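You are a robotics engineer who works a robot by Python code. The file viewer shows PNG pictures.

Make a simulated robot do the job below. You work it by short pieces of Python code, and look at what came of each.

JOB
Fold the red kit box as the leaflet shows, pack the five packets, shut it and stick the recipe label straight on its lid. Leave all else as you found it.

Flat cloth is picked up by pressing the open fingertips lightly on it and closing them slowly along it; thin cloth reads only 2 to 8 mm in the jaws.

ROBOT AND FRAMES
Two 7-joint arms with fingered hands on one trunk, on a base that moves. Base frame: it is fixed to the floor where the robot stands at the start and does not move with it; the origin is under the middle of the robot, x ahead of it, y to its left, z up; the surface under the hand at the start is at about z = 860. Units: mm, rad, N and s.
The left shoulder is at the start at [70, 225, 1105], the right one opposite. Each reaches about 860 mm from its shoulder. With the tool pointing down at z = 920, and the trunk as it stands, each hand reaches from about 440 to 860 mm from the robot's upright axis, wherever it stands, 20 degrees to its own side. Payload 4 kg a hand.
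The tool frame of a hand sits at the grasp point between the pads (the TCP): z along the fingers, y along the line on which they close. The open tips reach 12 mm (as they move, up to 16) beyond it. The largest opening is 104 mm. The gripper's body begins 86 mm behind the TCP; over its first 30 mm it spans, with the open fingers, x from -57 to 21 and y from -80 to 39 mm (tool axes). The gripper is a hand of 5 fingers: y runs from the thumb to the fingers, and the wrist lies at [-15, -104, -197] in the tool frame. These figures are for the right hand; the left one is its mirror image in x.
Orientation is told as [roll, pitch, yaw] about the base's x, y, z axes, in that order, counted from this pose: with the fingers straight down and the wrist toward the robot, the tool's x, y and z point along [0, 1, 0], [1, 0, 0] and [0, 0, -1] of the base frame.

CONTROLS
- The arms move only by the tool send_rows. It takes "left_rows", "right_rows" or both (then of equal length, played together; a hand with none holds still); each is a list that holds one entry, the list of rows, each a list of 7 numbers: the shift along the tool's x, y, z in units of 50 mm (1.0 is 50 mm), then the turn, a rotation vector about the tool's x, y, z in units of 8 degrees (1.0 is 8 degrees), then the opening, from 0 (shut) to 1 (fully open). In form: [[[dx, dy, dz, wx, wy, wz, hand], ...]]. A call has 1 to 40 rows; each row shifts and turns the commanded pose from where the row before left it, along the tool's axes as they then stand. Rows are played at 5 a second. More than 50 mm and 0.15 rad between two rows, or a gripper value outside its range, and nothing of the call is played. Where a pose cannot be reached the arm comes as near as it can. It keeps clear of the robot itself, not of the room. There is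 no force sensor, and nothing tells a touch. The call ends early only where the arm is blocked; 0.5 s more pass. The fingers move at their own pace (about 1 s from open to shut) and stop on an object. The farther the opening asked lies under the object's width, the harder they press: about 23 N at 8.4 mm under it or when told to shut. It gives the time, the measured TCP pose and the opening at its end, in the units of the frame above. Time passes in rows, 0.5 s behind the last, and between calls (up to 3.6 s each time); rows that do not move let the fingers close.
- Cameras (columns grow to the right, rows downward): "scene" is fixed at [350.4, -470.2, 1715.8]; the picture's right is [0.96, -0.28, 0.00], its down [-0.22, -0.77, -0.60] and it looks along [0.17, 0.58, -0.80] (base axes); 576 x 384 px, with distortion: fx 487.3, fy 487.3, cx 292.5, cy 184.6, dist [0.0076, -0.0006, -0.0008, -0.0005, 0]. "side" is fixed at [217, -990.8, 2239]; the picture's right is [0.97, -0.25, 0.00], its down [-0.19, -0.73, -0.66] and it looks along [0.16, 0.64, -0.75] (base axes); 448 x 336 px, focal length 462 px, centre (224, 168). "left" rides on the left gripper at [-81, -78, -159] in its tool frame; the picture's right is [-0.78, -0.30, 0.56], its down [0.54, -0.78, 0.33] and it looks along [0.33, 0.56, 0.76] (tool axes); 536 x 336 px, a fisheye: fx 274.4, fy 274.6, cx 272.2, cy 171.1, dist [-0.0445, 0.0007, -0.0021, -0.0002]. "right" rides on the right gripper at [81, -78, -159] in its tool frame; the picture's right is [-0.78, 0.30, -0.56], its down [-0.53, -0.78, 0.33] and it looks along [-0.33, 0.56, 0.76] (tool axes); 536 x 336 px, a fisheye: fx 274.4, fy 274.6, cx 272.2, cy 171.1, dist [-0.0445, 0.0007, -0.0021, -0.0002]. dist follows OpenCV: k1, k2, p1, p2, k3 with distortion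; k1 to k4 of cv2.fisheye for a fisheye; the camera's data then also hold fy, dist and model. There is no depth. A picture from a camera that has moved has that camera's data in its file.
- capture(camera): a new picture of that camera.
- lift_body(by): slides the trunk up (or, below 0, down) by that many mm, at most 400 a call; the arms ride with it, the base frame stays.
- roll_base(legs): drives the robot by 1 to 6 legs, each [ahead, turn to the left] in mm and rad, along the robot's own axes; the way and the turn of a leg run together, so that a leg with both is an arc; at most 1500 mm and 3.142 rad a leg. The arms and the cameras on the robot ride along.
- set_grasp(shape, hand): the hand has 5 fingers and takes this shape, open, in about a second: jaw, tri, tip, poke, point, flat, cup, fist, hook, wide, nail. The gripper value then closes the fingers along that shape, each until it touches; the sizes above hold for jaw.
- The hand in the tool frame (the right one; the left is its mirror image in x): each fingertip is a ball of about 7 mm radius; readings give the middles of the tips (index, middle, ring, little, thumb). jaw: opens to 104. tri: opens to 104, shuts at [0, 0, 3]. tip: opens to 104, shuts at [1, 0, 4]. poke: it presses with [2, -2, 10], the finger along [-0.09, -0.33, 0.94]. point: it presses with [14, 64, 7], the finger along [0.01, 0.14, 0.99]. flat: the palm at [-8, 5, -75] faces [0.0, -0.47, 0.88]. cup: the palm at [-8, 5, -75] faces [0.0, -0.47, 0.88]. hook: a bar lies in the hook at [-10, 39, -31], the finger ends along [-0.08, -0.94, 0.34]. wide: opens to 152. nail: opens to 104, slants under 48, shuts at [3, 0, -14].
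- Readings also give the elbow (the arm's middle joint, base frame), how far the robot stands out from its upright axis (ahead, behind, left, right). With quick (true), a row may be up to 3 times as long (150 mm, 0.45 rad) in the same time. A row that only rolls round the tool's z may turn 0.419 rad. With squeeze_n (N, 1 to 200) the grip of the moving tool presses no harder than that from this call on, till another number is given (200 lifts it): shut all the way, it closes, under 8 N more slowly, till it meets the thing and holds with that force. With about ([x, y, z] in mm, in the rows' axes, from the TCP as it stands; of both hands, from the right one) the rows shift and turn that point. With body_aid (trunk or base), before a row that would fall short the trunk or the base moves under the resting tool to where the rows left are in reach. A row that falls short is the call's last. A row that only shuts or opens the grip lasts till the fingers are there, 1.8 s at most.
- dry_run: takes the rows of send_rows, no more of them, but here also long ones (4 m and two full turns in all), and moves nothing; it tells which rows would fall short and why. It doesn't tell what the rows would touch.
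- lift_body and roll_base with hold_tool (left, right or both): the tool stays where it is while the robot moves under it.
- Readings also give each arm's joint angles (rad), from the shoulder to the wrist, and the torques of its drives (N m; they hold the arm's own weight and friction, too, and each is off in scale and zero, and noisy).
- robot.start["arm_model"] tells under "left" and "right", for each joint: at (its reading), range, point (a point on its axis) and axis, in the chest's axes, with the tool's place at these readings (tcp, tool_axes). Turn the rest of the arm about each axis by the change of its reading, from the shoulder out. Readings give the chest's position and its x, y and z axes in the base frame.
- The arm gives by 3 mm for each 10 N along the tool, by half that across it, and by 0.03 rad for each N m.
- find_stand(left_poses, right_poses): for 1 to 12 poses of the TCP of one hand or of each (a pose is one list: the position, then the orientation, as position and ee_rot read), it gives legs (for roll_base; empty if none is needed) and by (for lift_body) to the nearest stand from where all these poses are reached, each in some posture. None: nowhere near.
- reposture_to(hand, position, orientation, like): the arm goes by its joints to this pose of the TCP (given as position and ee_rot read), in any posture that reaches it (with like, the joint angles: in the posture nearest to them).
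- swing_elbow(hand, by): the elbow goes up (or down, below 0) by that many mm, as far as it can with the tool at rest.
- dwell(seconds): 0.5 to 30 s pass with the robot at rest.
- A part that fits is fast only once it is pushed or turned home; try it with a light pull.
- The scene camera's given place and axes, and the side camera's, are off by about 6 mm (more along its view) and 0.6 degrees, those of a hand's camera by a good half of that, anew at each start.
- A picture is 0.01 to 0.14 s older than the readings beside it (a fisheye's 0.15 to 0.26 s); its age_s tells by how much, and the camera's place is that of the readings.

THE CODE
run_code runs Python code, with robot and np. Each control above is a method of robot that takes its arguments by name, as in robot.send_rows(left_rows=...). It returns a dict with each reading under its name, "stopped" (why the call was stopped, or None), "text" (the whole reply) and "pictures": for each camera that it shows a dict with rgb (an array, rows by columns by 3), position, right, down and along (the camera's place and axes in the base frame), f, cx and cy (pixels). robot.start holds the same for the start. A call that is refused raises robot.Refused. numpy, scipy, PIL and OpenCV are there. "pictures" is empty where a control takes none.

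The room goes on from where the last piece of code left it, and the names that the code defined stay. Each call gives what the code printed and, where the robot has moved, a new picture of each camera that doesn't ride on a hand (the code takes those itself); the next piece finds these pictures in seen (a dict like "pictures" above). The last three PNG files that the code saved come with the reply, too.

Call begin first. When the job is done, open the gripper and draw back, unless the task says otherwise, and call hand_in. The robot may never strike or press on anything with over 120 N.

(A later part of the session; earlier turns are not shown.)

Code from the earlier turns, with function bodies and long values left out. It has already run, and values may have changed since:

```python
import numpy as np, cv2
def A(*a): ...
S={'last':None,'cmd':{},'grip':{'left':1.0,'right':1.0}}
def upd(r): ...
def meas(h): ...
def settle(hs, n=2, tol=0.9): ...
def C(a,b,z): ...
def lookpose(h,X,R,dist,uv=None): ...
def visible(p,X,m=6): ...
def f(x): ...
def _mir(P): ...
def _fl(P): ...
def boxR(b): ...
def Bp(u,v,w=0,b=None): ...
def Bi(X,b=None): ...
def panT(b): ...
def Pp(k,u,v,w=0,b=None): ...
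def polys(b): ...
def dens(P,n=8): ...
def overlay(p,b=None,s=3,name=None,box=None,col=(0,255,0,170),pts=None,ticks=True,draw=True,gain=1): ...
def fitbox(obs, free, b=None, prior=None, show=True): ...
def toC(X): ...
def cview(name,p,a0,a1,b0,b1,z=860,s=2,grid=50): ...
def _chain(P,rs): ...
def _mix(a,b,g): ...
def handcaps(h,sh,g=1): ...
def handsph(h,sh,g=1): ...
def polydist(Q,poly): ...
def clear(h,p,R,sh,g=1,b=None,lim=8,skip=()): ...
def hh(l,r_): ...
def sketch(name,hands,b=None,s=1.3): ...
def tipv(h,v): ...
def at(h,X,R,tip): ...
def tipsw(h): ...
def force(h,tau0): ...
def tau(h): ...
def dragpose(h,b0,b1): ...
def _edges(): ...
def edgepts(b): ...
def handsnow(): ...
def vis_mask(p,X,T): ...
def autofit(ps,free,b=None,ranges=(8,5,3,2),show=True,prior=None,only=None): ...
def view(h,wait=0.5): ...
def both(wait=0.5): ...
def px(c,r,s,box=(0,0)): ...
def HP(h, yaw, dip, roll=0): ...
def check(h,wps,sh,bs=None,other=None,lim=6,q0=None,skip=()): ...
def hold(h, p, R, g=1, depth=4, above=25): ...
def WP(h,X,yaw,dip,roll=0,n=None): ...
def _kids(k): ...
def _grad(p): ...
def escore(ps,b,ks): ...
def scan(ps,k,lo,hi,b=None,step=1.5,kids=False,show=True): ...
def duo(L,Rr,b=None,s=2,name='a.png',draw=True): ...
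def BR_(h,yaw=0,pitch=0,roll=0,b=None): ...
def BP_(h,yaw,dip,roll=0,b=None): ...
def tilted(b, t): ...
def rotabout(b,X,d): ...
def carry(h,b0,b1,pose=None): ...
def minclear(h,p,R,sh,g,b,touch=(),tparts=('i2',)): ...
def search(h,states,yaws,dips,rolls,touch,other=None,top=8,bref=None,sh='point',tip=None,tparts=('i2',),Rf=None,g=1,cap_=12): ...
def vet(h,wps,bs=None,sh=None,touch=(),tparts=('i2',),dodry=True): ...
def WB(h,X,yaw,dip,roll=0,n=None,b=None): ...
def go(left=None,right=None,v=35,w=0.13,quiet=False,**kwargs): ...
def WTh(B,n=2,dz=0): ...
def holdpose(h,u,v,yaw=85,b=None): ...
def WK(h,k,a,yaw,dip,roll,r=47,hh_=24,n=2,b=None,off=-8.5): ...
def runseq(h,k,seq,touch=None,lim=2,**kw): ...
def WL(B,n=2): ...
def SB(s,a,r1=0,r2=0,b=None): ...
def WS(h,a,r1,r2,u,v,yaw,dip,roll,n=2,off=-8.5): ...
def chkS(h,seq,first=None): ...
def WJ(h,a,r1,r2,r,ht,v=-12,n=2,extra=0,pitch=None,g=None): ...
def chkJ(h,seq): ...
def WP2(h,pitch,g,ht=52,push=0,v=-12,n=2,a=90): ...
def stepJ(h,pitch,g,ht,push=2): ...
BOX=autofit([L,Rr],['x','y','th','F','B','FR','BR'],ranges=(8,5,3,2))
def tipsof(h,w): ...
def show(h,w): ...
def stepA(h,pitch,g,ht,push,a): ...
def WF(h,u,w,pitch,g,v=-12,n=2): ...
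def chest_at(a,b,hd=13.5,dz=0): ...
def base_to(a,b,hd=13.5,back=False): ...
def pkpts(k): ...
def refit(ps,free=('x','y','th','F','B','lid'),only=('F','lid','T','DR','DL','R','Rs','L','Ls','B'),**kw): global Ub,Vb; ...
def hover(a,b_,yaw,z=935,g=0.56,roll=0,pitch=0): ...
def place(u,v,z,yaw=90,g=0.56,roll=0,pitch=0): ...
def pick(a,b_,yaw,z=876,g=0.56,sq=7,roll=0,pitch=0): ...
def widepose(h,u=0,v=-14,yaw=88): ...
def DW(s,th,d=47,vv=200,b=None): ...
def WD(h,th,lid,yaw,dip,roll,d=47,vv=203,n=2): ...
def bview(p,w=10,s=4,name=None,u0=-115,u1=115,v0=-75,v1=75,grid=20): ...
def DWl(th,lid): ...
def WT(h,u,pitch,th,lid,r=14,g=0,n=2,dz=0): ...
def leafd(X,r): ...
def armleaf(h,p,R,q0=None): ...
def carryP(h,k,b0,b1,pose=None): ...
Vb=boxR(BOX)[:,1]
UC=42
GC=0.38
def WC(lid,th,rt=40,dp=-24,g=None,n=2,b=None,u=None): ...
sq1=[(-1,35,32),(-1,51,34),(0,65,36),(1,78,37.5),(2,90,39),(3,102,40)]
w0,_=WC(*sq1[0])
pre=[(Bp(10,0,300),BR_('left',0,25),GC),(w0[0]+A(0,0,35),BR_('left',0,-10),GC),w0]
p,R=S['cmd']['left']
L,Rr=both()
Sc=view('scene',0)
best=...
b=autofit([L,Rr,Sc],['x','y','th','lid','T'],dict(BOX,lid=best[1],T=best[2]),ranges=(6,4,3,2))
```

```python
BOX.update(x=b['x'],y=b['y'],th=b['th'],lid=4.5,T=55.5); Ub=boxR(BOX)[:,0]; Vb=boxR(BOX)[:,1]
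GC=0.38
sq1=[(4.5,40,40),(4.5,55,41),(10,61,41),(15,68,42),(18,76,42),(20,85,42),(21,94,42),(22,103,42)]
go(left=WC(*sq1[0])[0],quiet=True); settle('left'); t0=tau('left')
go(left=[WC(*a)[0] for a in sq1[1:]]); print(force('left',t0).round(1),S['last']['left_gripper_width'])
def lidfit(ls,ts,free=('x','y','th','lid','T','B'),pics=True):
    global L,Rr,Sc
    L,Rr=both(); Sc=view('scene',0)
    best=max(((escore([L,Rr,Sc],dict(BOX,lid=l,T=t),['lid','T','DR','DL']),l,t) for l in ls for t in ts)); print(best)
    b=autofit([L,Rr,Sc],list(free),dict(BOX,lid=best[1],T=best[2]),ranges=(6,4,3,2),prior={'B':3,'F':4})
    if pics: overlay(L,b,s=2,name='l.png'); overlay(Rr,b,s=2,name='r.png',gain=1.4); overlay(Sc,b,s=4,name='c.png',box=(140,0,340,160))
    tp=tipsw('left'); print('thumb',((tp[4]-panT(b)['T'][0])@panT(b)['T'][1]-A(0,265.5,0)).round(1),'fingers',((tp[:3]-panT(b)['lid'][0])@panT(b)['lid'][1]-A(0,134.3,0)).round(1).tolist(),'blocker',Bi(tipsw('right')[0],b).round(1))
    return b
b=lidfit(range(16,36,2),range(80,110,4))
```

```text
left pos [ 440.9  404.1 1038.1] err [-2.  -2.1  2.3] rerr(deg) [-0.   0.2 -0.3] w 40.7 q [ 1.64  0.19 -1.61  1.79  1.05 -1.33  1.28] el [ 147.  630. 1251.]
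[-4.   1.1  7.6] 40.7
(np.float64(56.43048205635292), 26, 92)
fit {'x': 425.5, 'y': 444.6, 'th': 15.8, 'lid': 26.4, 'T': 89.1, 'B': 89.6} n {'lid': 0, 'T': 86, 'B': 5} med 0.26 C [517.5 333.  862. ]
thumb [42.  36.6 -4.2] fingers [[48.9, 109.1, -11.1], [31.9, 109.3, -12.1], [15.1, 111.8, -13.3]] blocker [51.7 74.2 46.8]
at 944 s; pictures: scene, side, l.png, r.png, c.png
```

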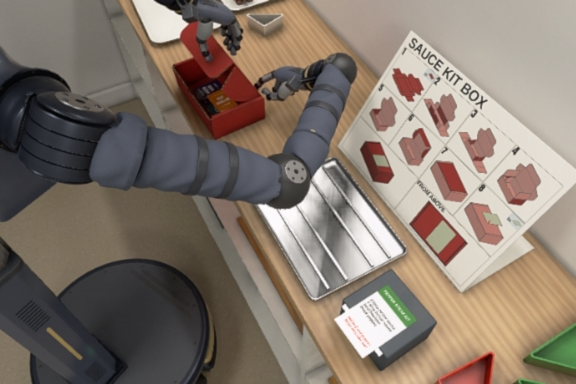

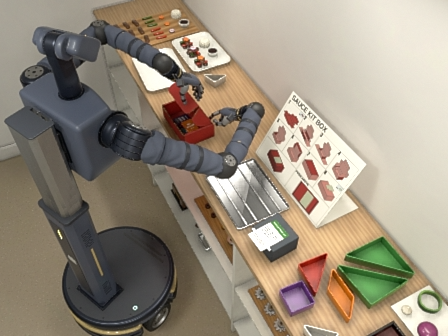

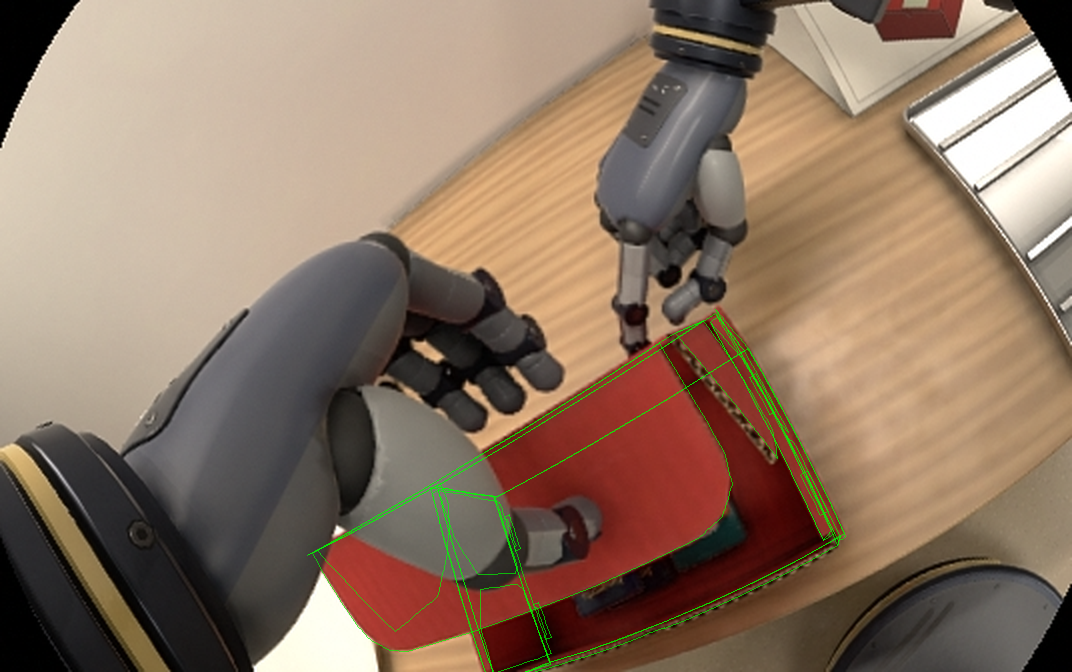

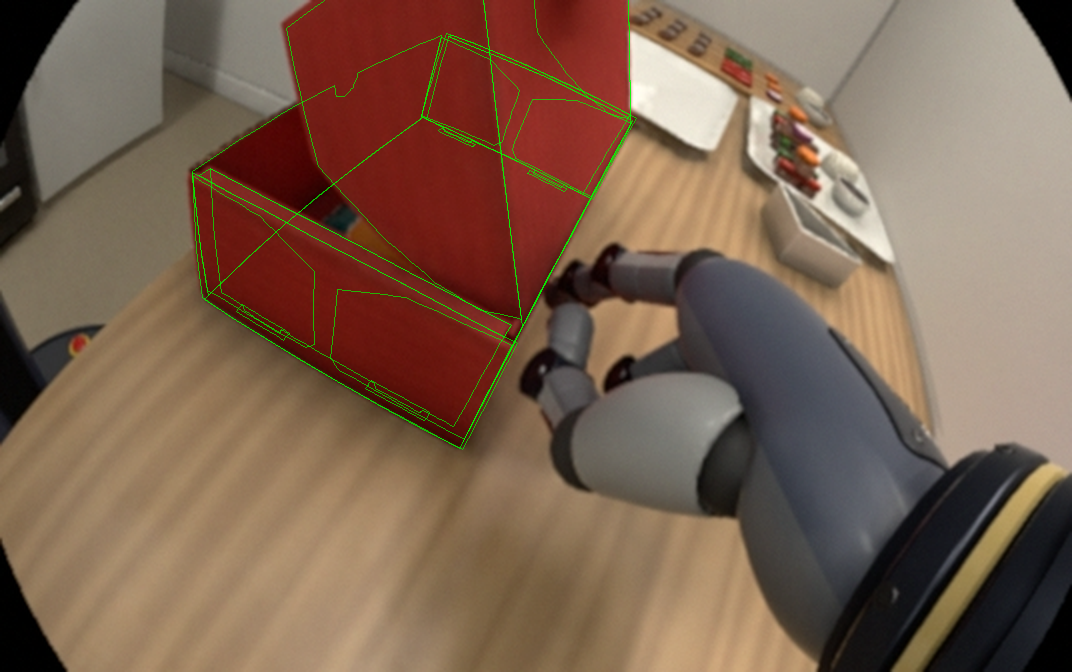

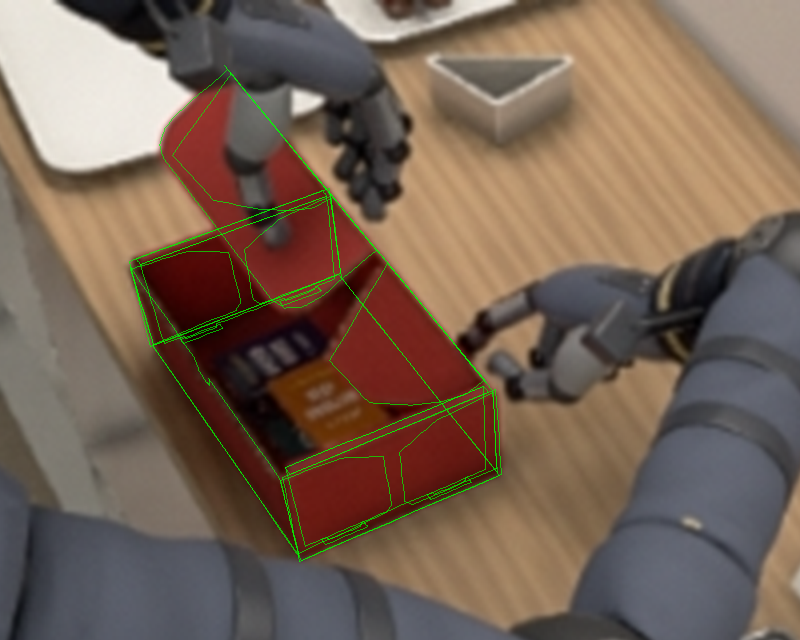

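```python
def closeto(b0,tg,n=3):
    # the thumb stays on its point of the tuck; the hand turns with the lid
    p,R=S['cmd']['left']; tip=A(0,-8-52*S['grip']['left'],3); X=p+R@tip; t0,R0_=panT(b0)['T']; loc=(X-t0)@R0_; ws=[]
    for l,t,dr in tg:
        b1=dict(b0,lid=l,T=t); t1,R1=panT(b1)['T']; Rn=BR_('left',0,l-24,0,b0); ws.append((t1+R1@(loc+A(0,dr,0))-Rn@tip,Rn,None,n))
    return ws
BOX.update(x=b['x'],y=b['y'],th=b['th'])
go(left=closeto(b,[(31,95,1),(36,99,2),(42,101,2)])); print(force('left',t0).round(1))
b=lidfit(range(36,50,2),range(90,112,3))
```

```text
left pos [ 417.5  399.1 1011.6] err [-2.8 -0.8  0.8] rerr(deg) [-0.1 -0.  -0.1] w 40.2 q [ 1.55  0.26 -1.77  2.1   0.47 -1.38  1.65] el [ 125.  646. 1222.]
[-5.   2.2  8.9]
(np.float64(40.822953245774755), 42, 102)
fit {'x': 426.8, 'y': 445.4, 'th': 16.2, 'lid': 42.1, 'T': 98.8, 'B': 89.8} n {'lid': 52, 'T': 78, 'B': 2} med 0.26 C [518.9 333.5 862. ]
thumb [42.6 37.4 -4. ] fingers [[48.0, 105.7, -11.0], [31.0, 105.9, -12.0], [14.1, 108.4, -12.9]] blocker [52.3 75.5 46.4]
at 947 s; pictures: scene, side, l.png, r.png, c.png
```

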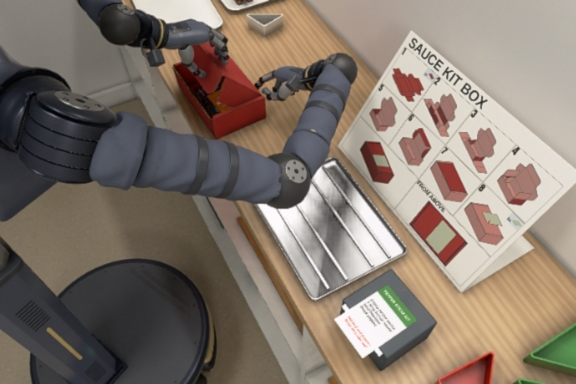

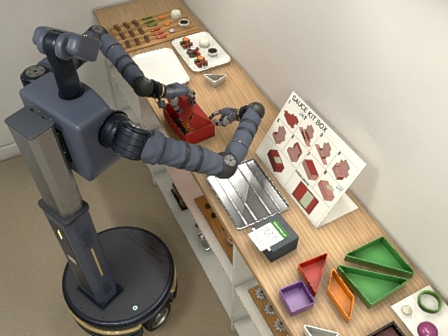

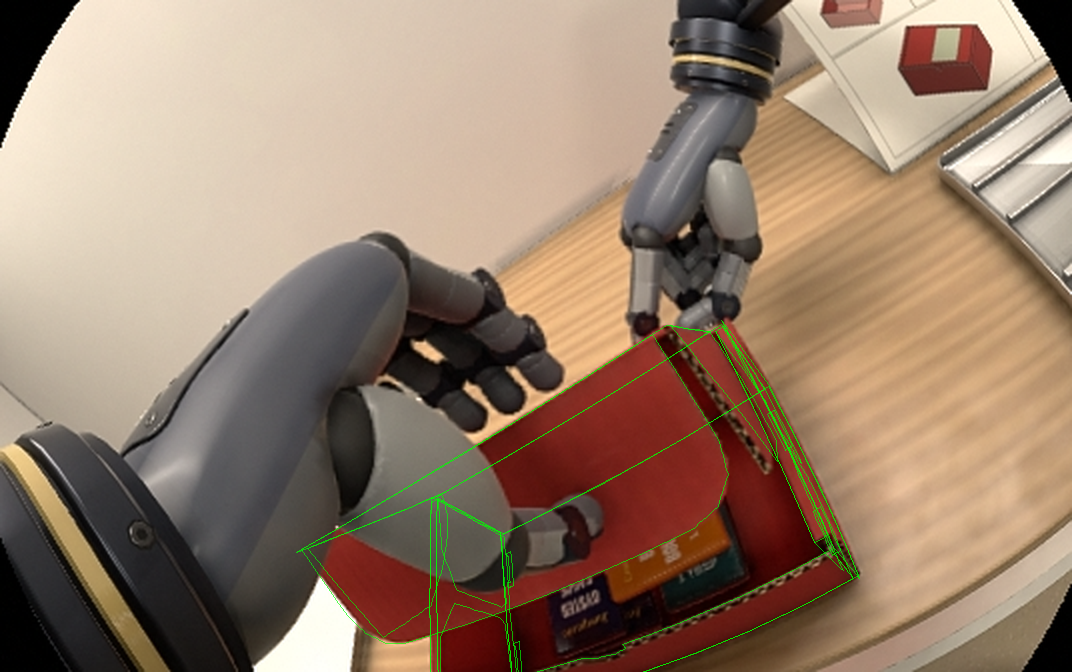

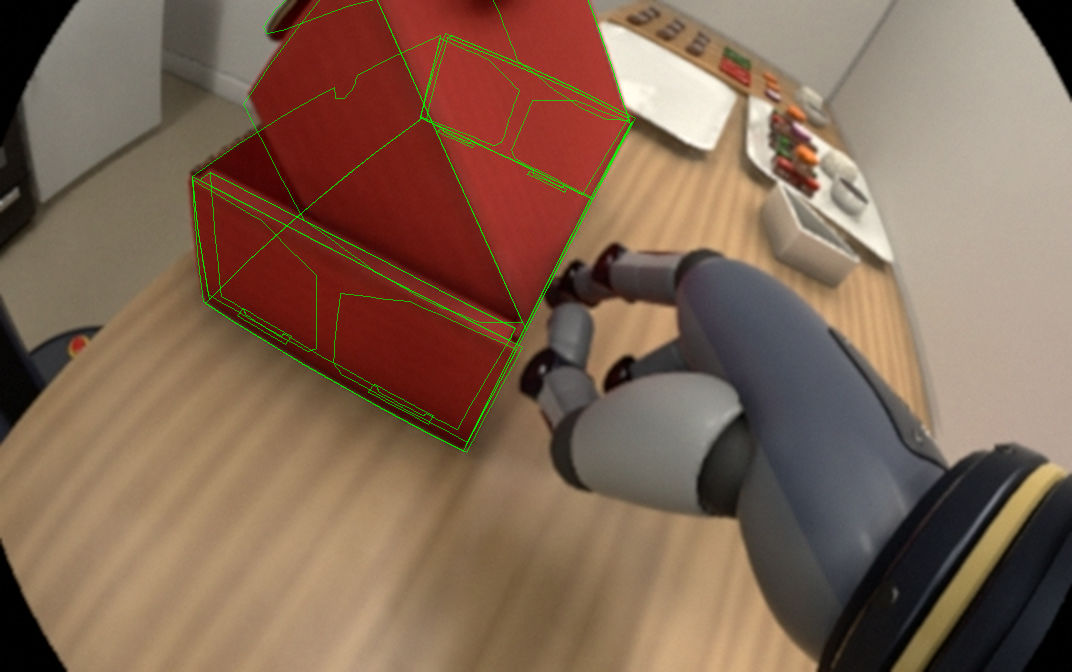

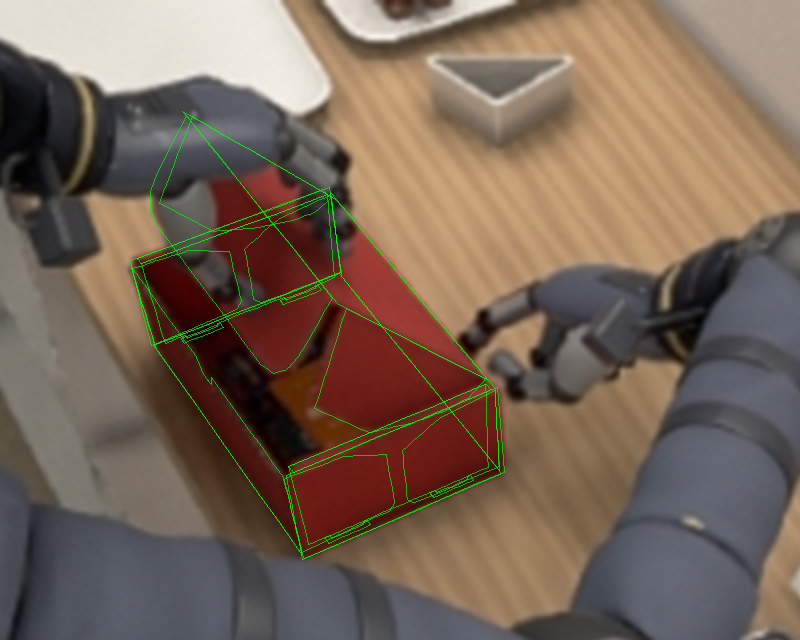

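```python
BOX.update(x=b['x'],y=b['y'],th=b['th'])
go(left=closeto(b,[(47,102,0.5),(52,104,1),(57,105,1)])); print(force('left',t0).round(1))
b=lidfit(range(51,63,2),range(95,112,3),free=('x','y','th','lid','T','B','F'))
print('tuck tip',Bi(Pp('T',0,326,0,b),b).round(1),'wall top',Bi(Pp('F',30,-134.3,0,b),b).round(1))
```

```text
left pos [402.  395.3 985.2] err [-4.1 -0.7  1.7] rerr(deg) [-0.3 -0.2 -0.1] w 41.6 q [ 1.41  0.26 -1.94  2.18 -0.02 -1.53  1.81] el [ 124.  641. 1175.]
[0.3 4.1 7.2]
(np.float64(32.70673804298552), 55, 107)
fit {'x': 425.6, 'y': 445.5, 'th': 16.3, 'lid': 54.8, 'T': 101.8, 'B': 88.9, 'F': 87.1} n {'lid': 56, 'T': 64, 'B': 4, 'F': 82} med 0.26 C [517.9 333.8 862. ]
thumb [42.  44.6 -2.4] fingers [[47.6, 104.9, -5.5], [30.9, 104.4, -6.7], [14.0, 106.9, -7.4]] blocker [53.2 75.3 45. ]
tuck tip [  0.  -62.5  89.9] wall top [ 30.  -70.4  67.2]
at 950 s; pictures: scene, side, l.png, r.png, c.png
```

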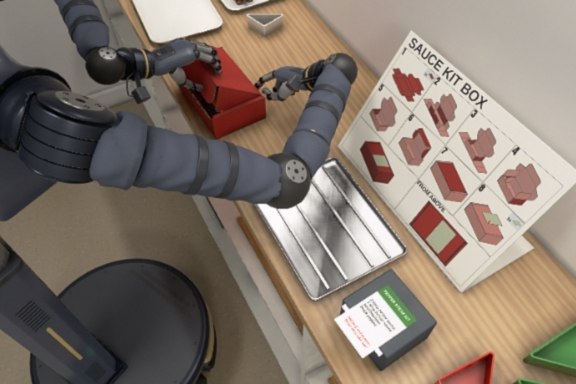

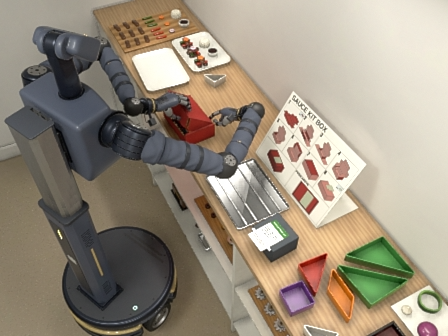

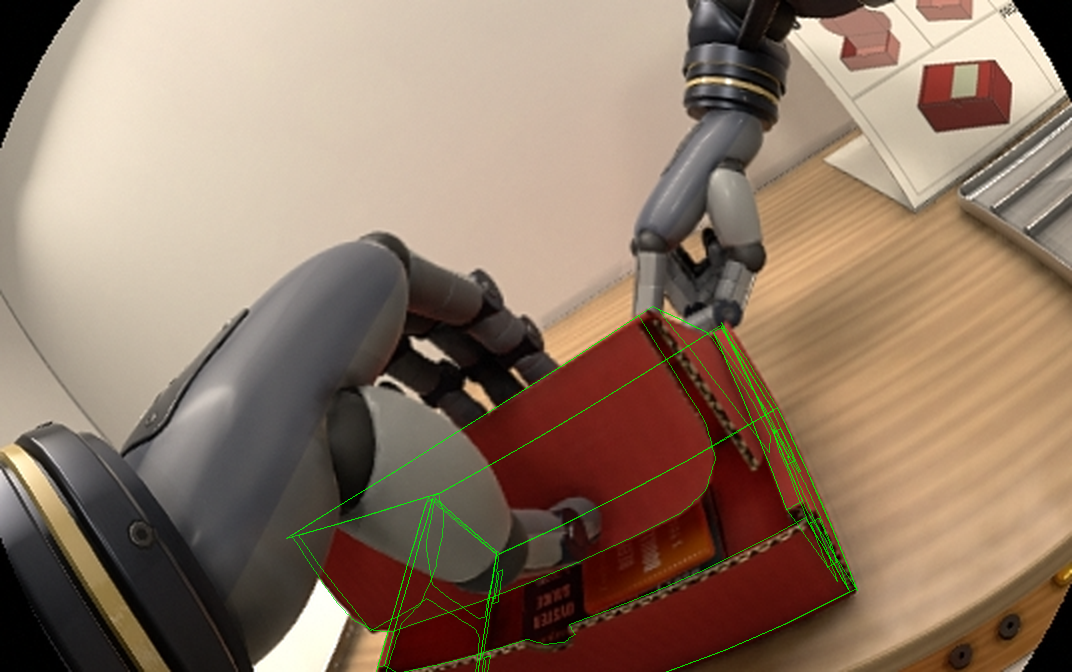

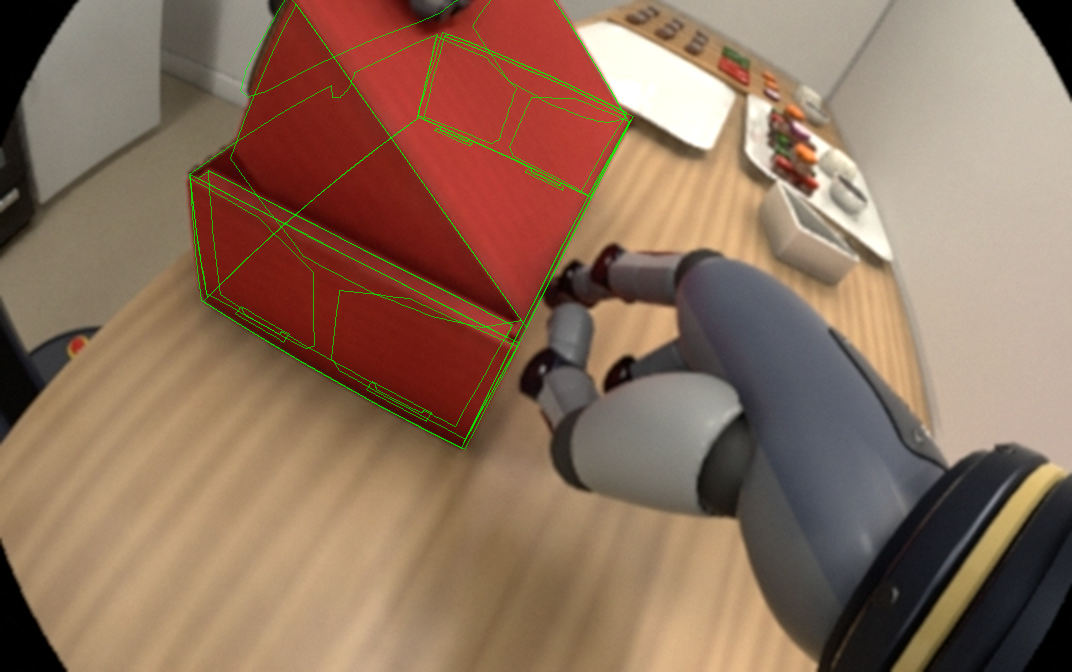

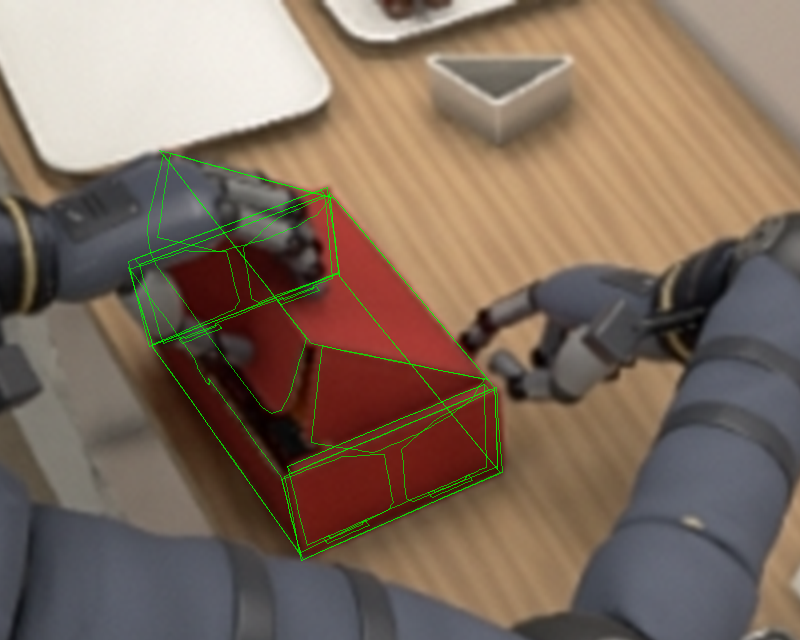

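```python
BOX.update(x=b['x'],y=b['y'],th=b['th'],B=b['B'],F=b['F']); Ub=boxR(BOX)[:,0]; Vb=boxR(BOX)[:,1]
p,R=S['cmd']['left']; go(left=(p+R[:,1]*3.3,R,0.31,2),quiet=True); upd(robot.dwell(seconds=0.5))
go(left=[(*carryP('left','lid',b,dict(b,lid=l)),None,3) for l in (59,63.5)]); print(force('left',t0).round(1))
b=lidfit(range(57,69,2),range(95,112,3),free=('x','y','th','lid','T','B','F'))
print('tuck tip',Bi(Pp('T',0,326,0,b),b).round(1),'wall top',Bi(Pp('F',30,-134.3,0,b),b).round(1))
overlay(L,b,s=5,name='l.png',box=(190,200,440,336),draw=False,gain=1.3)
```

```text
left pos [397.7 392.4 973.5] err [-4.  -2.3  3.6] rerr(deg) [-0.2 -0.2 -0.4] w 34.0 q [ 1.35  0.24 -2.05  2.16 -0.28 -1.6   1.88] el [ 119.  636. 1150.]
[5.2 3.6 4.9]
(np.float64(25.53019994047434), 65, 95)
fit {'x': 424.9, 'y': 444.7, 'th': 16.1, 'lid': 64.2, 'T': 82.9, 'B': 88.4, 'F': 87.5} n {'lid': 56, 'T': 48, 'B': 4, 'F': 47} med 0.38 C [517.  333.2 862. ]
thumb [42.2 34.5 12.6] fingers [[48.9, 104.8, -9.2], [32.2, 105.6, -9.9], [14.9, 109.3, -9.7]] blocker [53.9 75.8 45.3]
tuck tip [  0.  -81.9  77.9] wall top [ 30.  -70.   67.2]
at 953 s; pictures: scene, side, r.png, c.png, l.png
```

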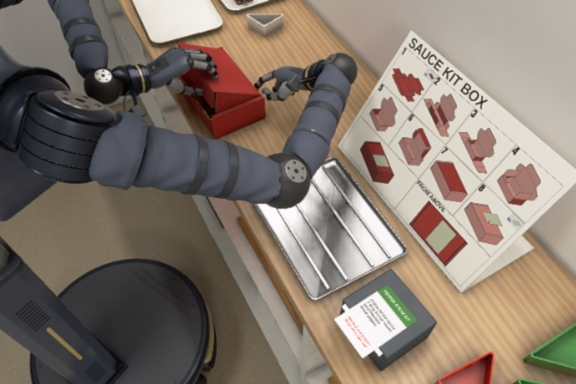

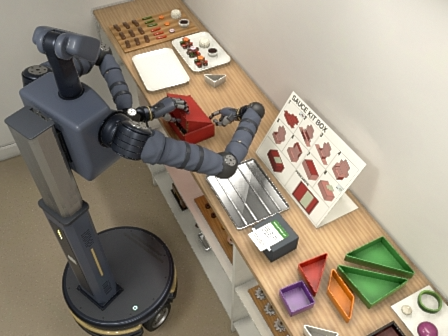

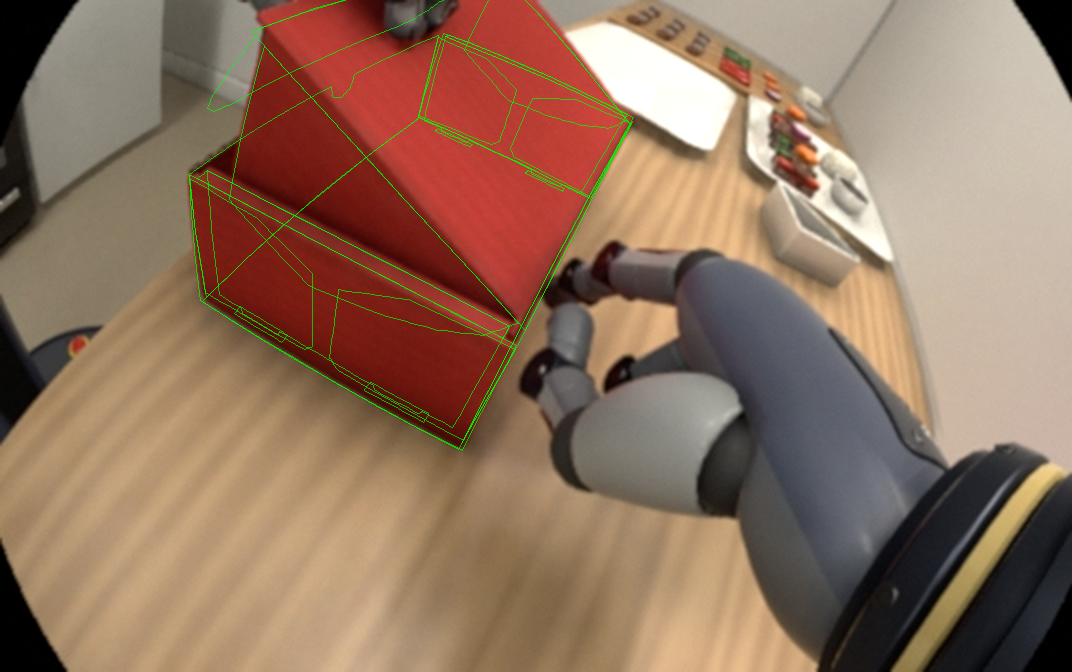

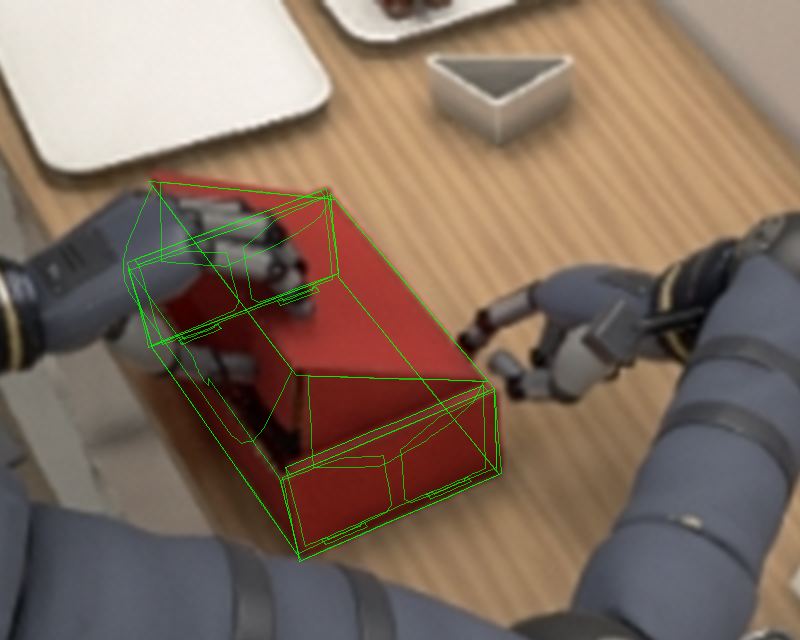

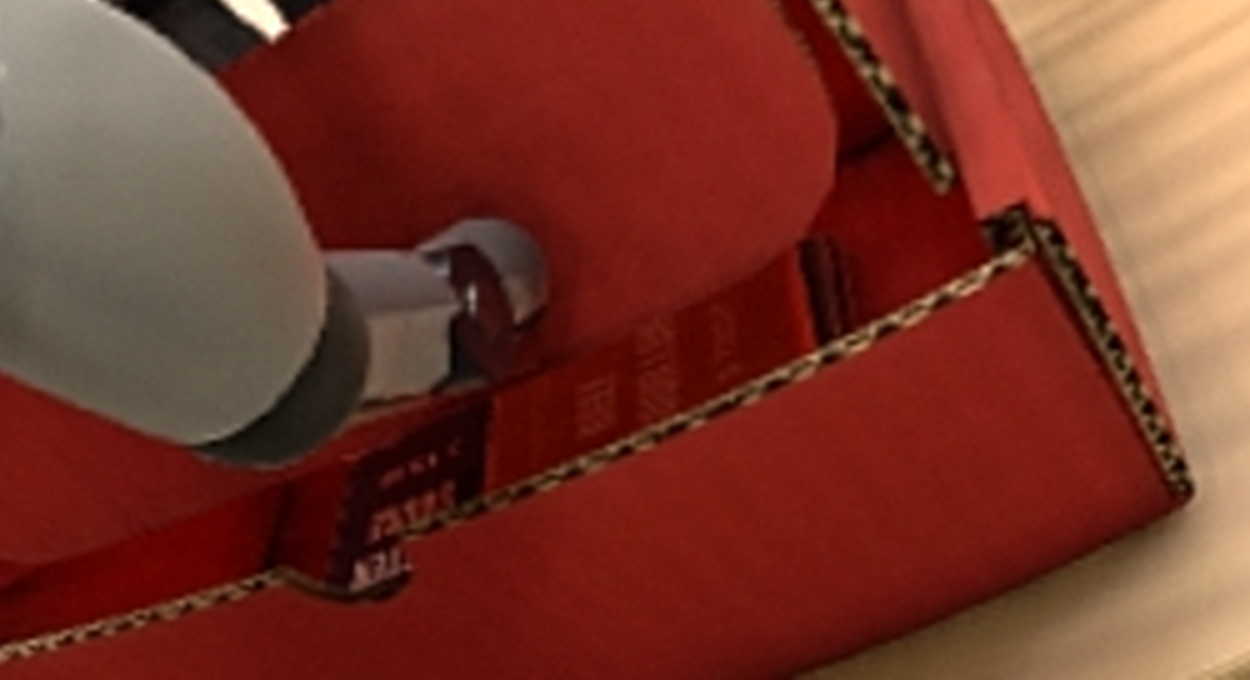

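```python
b1=dict(b,T=103,lid=62)
sc=sorted(((round(escore([L],dict(b1,lid=l,T=t),['T'])+escore([Rr,Sc],dict(b1,lid=l,T=t),['lid','DR']),1),l,t) for l in np.arange(58,67,1.) for t in np.arange(96,114,1.5)),reverse=True); print(sc[:5])
b=autofit([L,Rr,Sc],['lid','T'],dict(b1,lid=sc[0][1],T=sc[0][2]),ranges=(3,2),only=['T','DR','lid'])
overlay(L,b,s=3,name='l.png',box=(100,120,440,336),gain=1.3); overlay(Rr,b,s=2,name='r.png',gain=1.4)
tp=tipsw('left'); print('thumb',((tp[4]-panT(b)['T'][0])@panT(b)['T'][1]-A(0,265.5,0)).round(1),Bi(tp[4],b).round(1),'tuck tip',Bi(Pp('T',0,326,0,b),b).round(1))
```

```text
[(np.float64(21.2), np.float64(63.0), np.float64(112.5)), (np.float64(19.7), np.float64(66.0), np.float64(96.0)), (np.float64(19.5), np.float64(63.0), np.float64(111.0)), (np.float64(19.4), np.float64(62.0), np.float64(109.5)), (np.float64(19.1), np.float64(66.0), np.float64(97.5))]
fit {'lid': 62.6, 'T': 111.8} n {'lid': 56, 'T': 66} med 0.25 C [517.  333.2 862. ]
thumb [42.2 39.8 -5.9] [ 42.2 -56.7  92.2] tuck tip [ -0.  -53.4  70.9]
at 953 s; pictures: l.png, r.png
```

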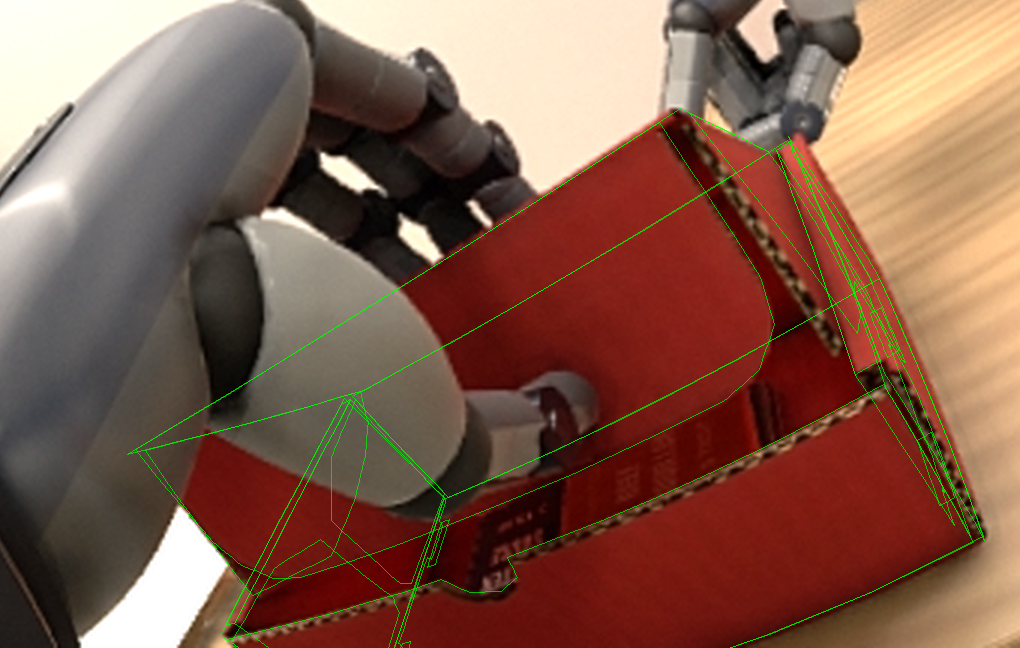

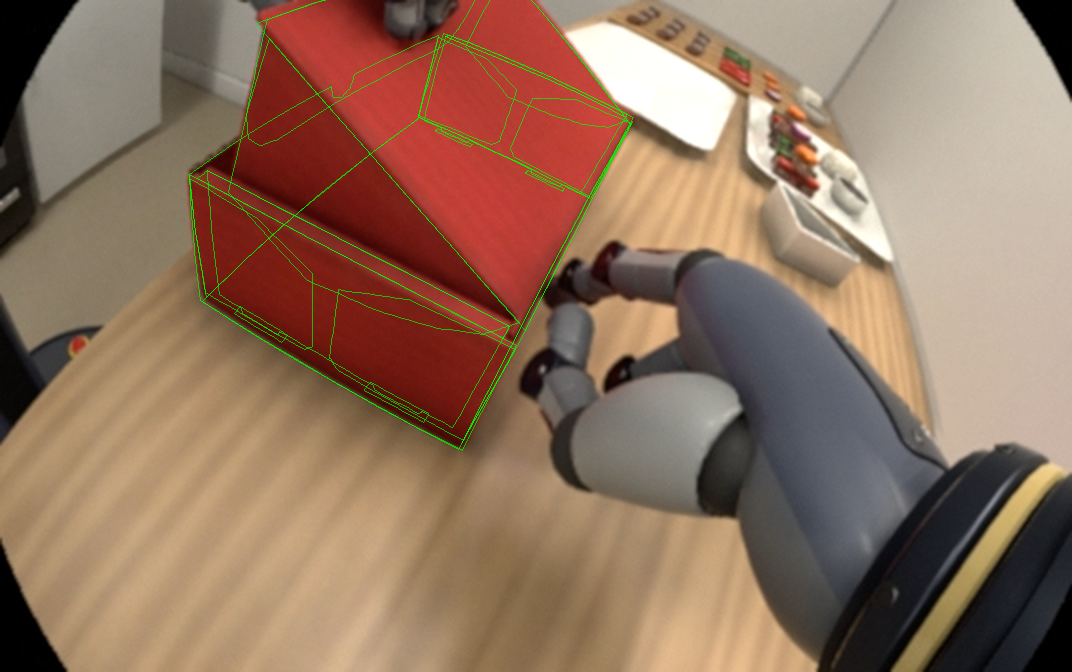

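```python
bt=dict(b); ws=[]
for l,o in ((65,2),(67.5,3.5),(69,4)):
    p,R=carryP('left','lid',bt,dict(bt,lid=l)); d=panT(dict(bt,lid=l))['lid'][1][:,1]; ws.append((p+d*o,R,None,2))
    print(clear('left',p+d*o+(meas('left')[0]-S['cmd']['left'][0]),R,'jaw',0.32,dict(bt,lid=l,T=105),10,('T','lid')))
go(left=ws); print(force('left',t0).round(1))
L,Rr=both(); Sc=view('scene',0)
b=autofit([L,Rr,Sc],['lid','T'],dict(bt,lid=68.5,T=105),ranges=(4,3,2),only=['T','DR','lid'])
tp=tipsw('left'); print('thumb',((tp[4]-panT(b)['T'][0])@panT(b)['T'][1]-A(0,265.5,0)).round(1),Bi(tp,b).round(1).tolist(),'tuck tip',Bi(Pp('T',0,326,0,b),b).round(1))
overlay(L,b,s=3,name='l.png',box=(100,120,440,336),gain=1.3,draw=False); overlay(Rr,b,s=2,name='r.png',gain=1.4); overlay(Sc,b,s=4,name='c.png',box=(140,0,340,160),draw=False)
```

```text
{}
{}
{'F': (7.4, 't2')}
left pos [393.  391.3 960.3] err [-1.5 -1.3  0.8] rerr(deg) [ 0.   0.1 -0. ] w 33.2 q [ 1.25  0.24 -2.1   2.12 -0.49 -1.65  1.89] el [ 119.  628. 1122.]
[7.8 5.  2.4]
fit {'lid': 68.9, 'T': 105.5} n {'lid': 56, 'T': 59} med 0.28 C [517.  333.2 862. ]
thumb [43.  40.2 -1.8] [[48.3, -27.3, 112.8], [31.6, -26.0, 113.3], [14.7, -30.1, 114.2], [0.6, -40.6, 122.1], [43.0, -59.0, 78.2]] tuck tip [ -0.  -59.8  57.9]
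at 956 s; pictures: scene, side, l.png, r.png, c.png
```

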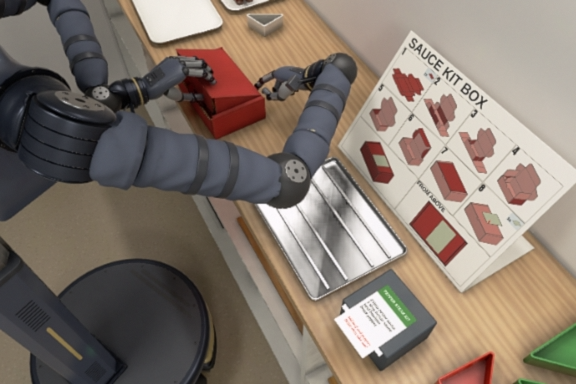

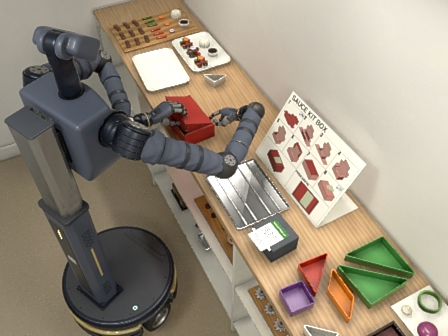

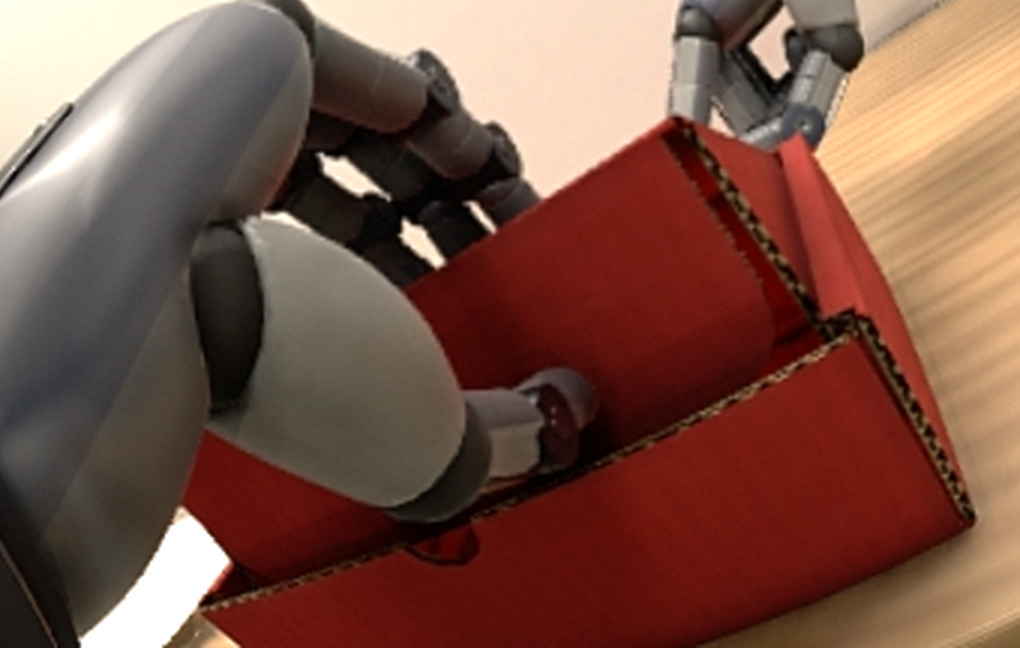

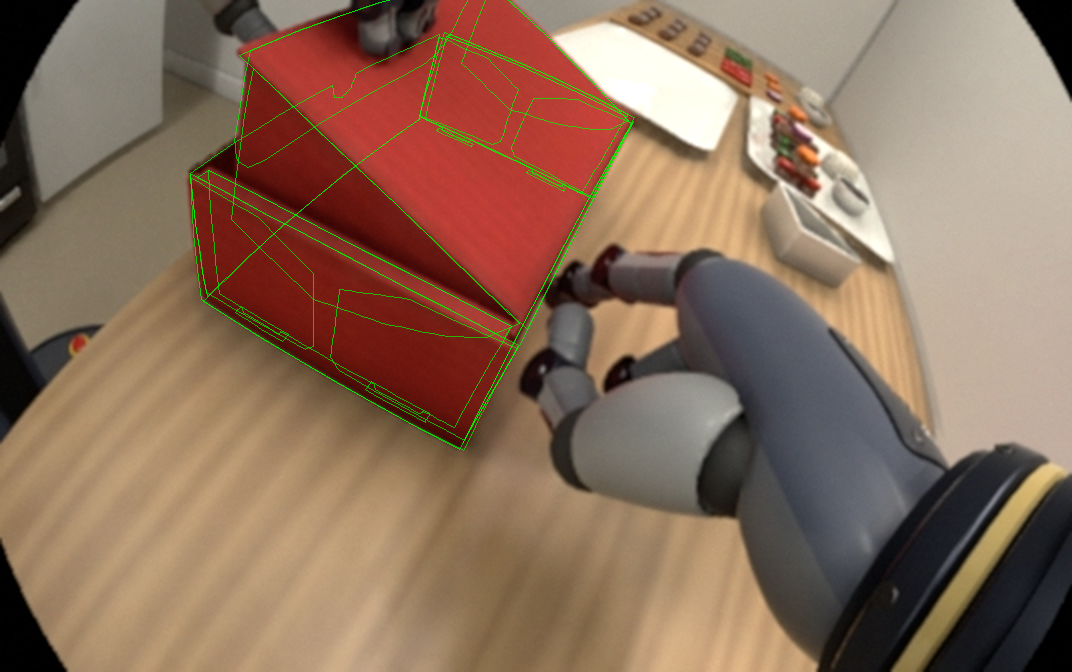

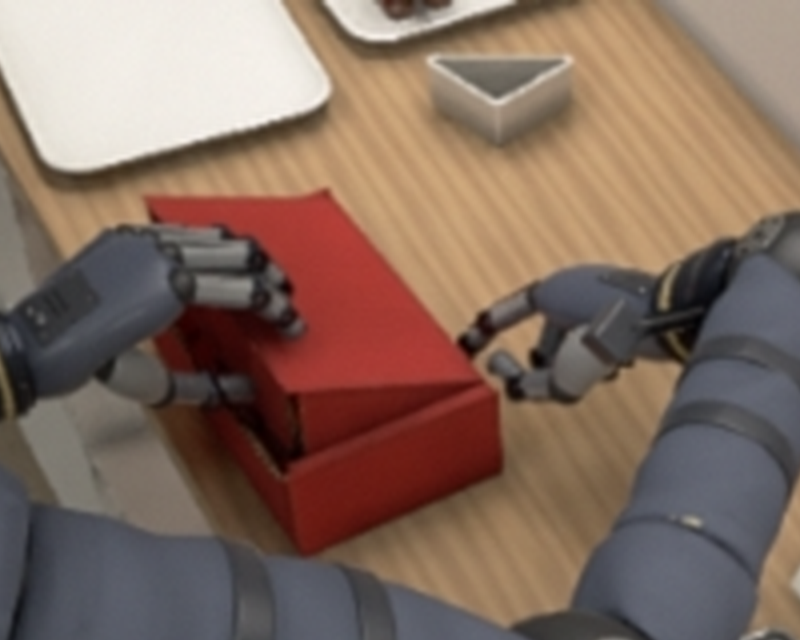

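```python
def WL(lid,pit,g,s=103,off=-7.0,n=3,b=None,u=None):
    bb=dict(BOX if b is None else b,lid=lid); X=Pp('lid',UC if u is None else u,134.3+s,off,bb); R=BR_('left',0,pit,0,bb)
    return (X-R@A(0,7+52*g,3.5),R,g,n)
BOX.update({k:b[k] for k in ('x','y','th','B','F','lid','T')})
p,R=S['cmd']['left']; X=p+R@A(0,7+52*0.31,3.5); loc=(X-panT(BOX)['lid'][0])@panT(BOX)['lid'][1]-A(0,134.3,0); print(loc)
s_,o_=loc[1],loc[2]
ws=[WL(l,pt,0.31,s_,o_) for l,pt in ((69.5,38),(71,30),(73,22),(76,15),(79,12))]
for w,l in zip(ws,(69.5,71,73,76,79)): print(clear('left',w[0],w[1],'jaw',0.31,dict(BOX,lid=l,T=95,F=82),10,('lid',)))
go(left=ws); print(force('left',t0).round(1))
L,Rr=both(); Sc=view('scene',0)
b=autofit([L,Rr,Sc],['lid','F','x','y','th'],dict(BOX,lid=79,T=92,F=84),ranges=(6,4,3,2),only=['DR','lid','F','R','Rs'])
overlay(L,b,s=2,name='l.png',gain=1.2,draw=False); overlay(Rr,b,s=2,name='r.png',gain=1.4); overlay(Sc,b,s=4,name='c.png',box=(140,0,340,160),draw=False)
```

```text
[ 41.623 104.635  -5.118]
{'T': (-7.2, 't2')}
{'T': (-1.3, 't2')}
{'T': (4.0, 't2')}
{'T': (8.0, 't2')}
{'T': (9.9, 't2')}
left pos [383.7 388.2 956.4] err [ 0.4 -0.8  0.6] rerr(deg) [ 0.2 -0.  -0.1] w 31.6 q [ 1.4   0.28 -1.78  2.13  0.43 -1.44  1.62] el [ 118.  646. 1172.]
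[1.7 5.5 5.5]
fit {'lid': 78.8, 'F': 87.3, 'x': 425.0, 'y': 442.9, 'th': 16.0} n {'lid': 67, 'F': 77} med 0.25 C [516.7 331.5 862. ]
at 960 s; pictures: scene, side, l.png, r.png, c.png
```

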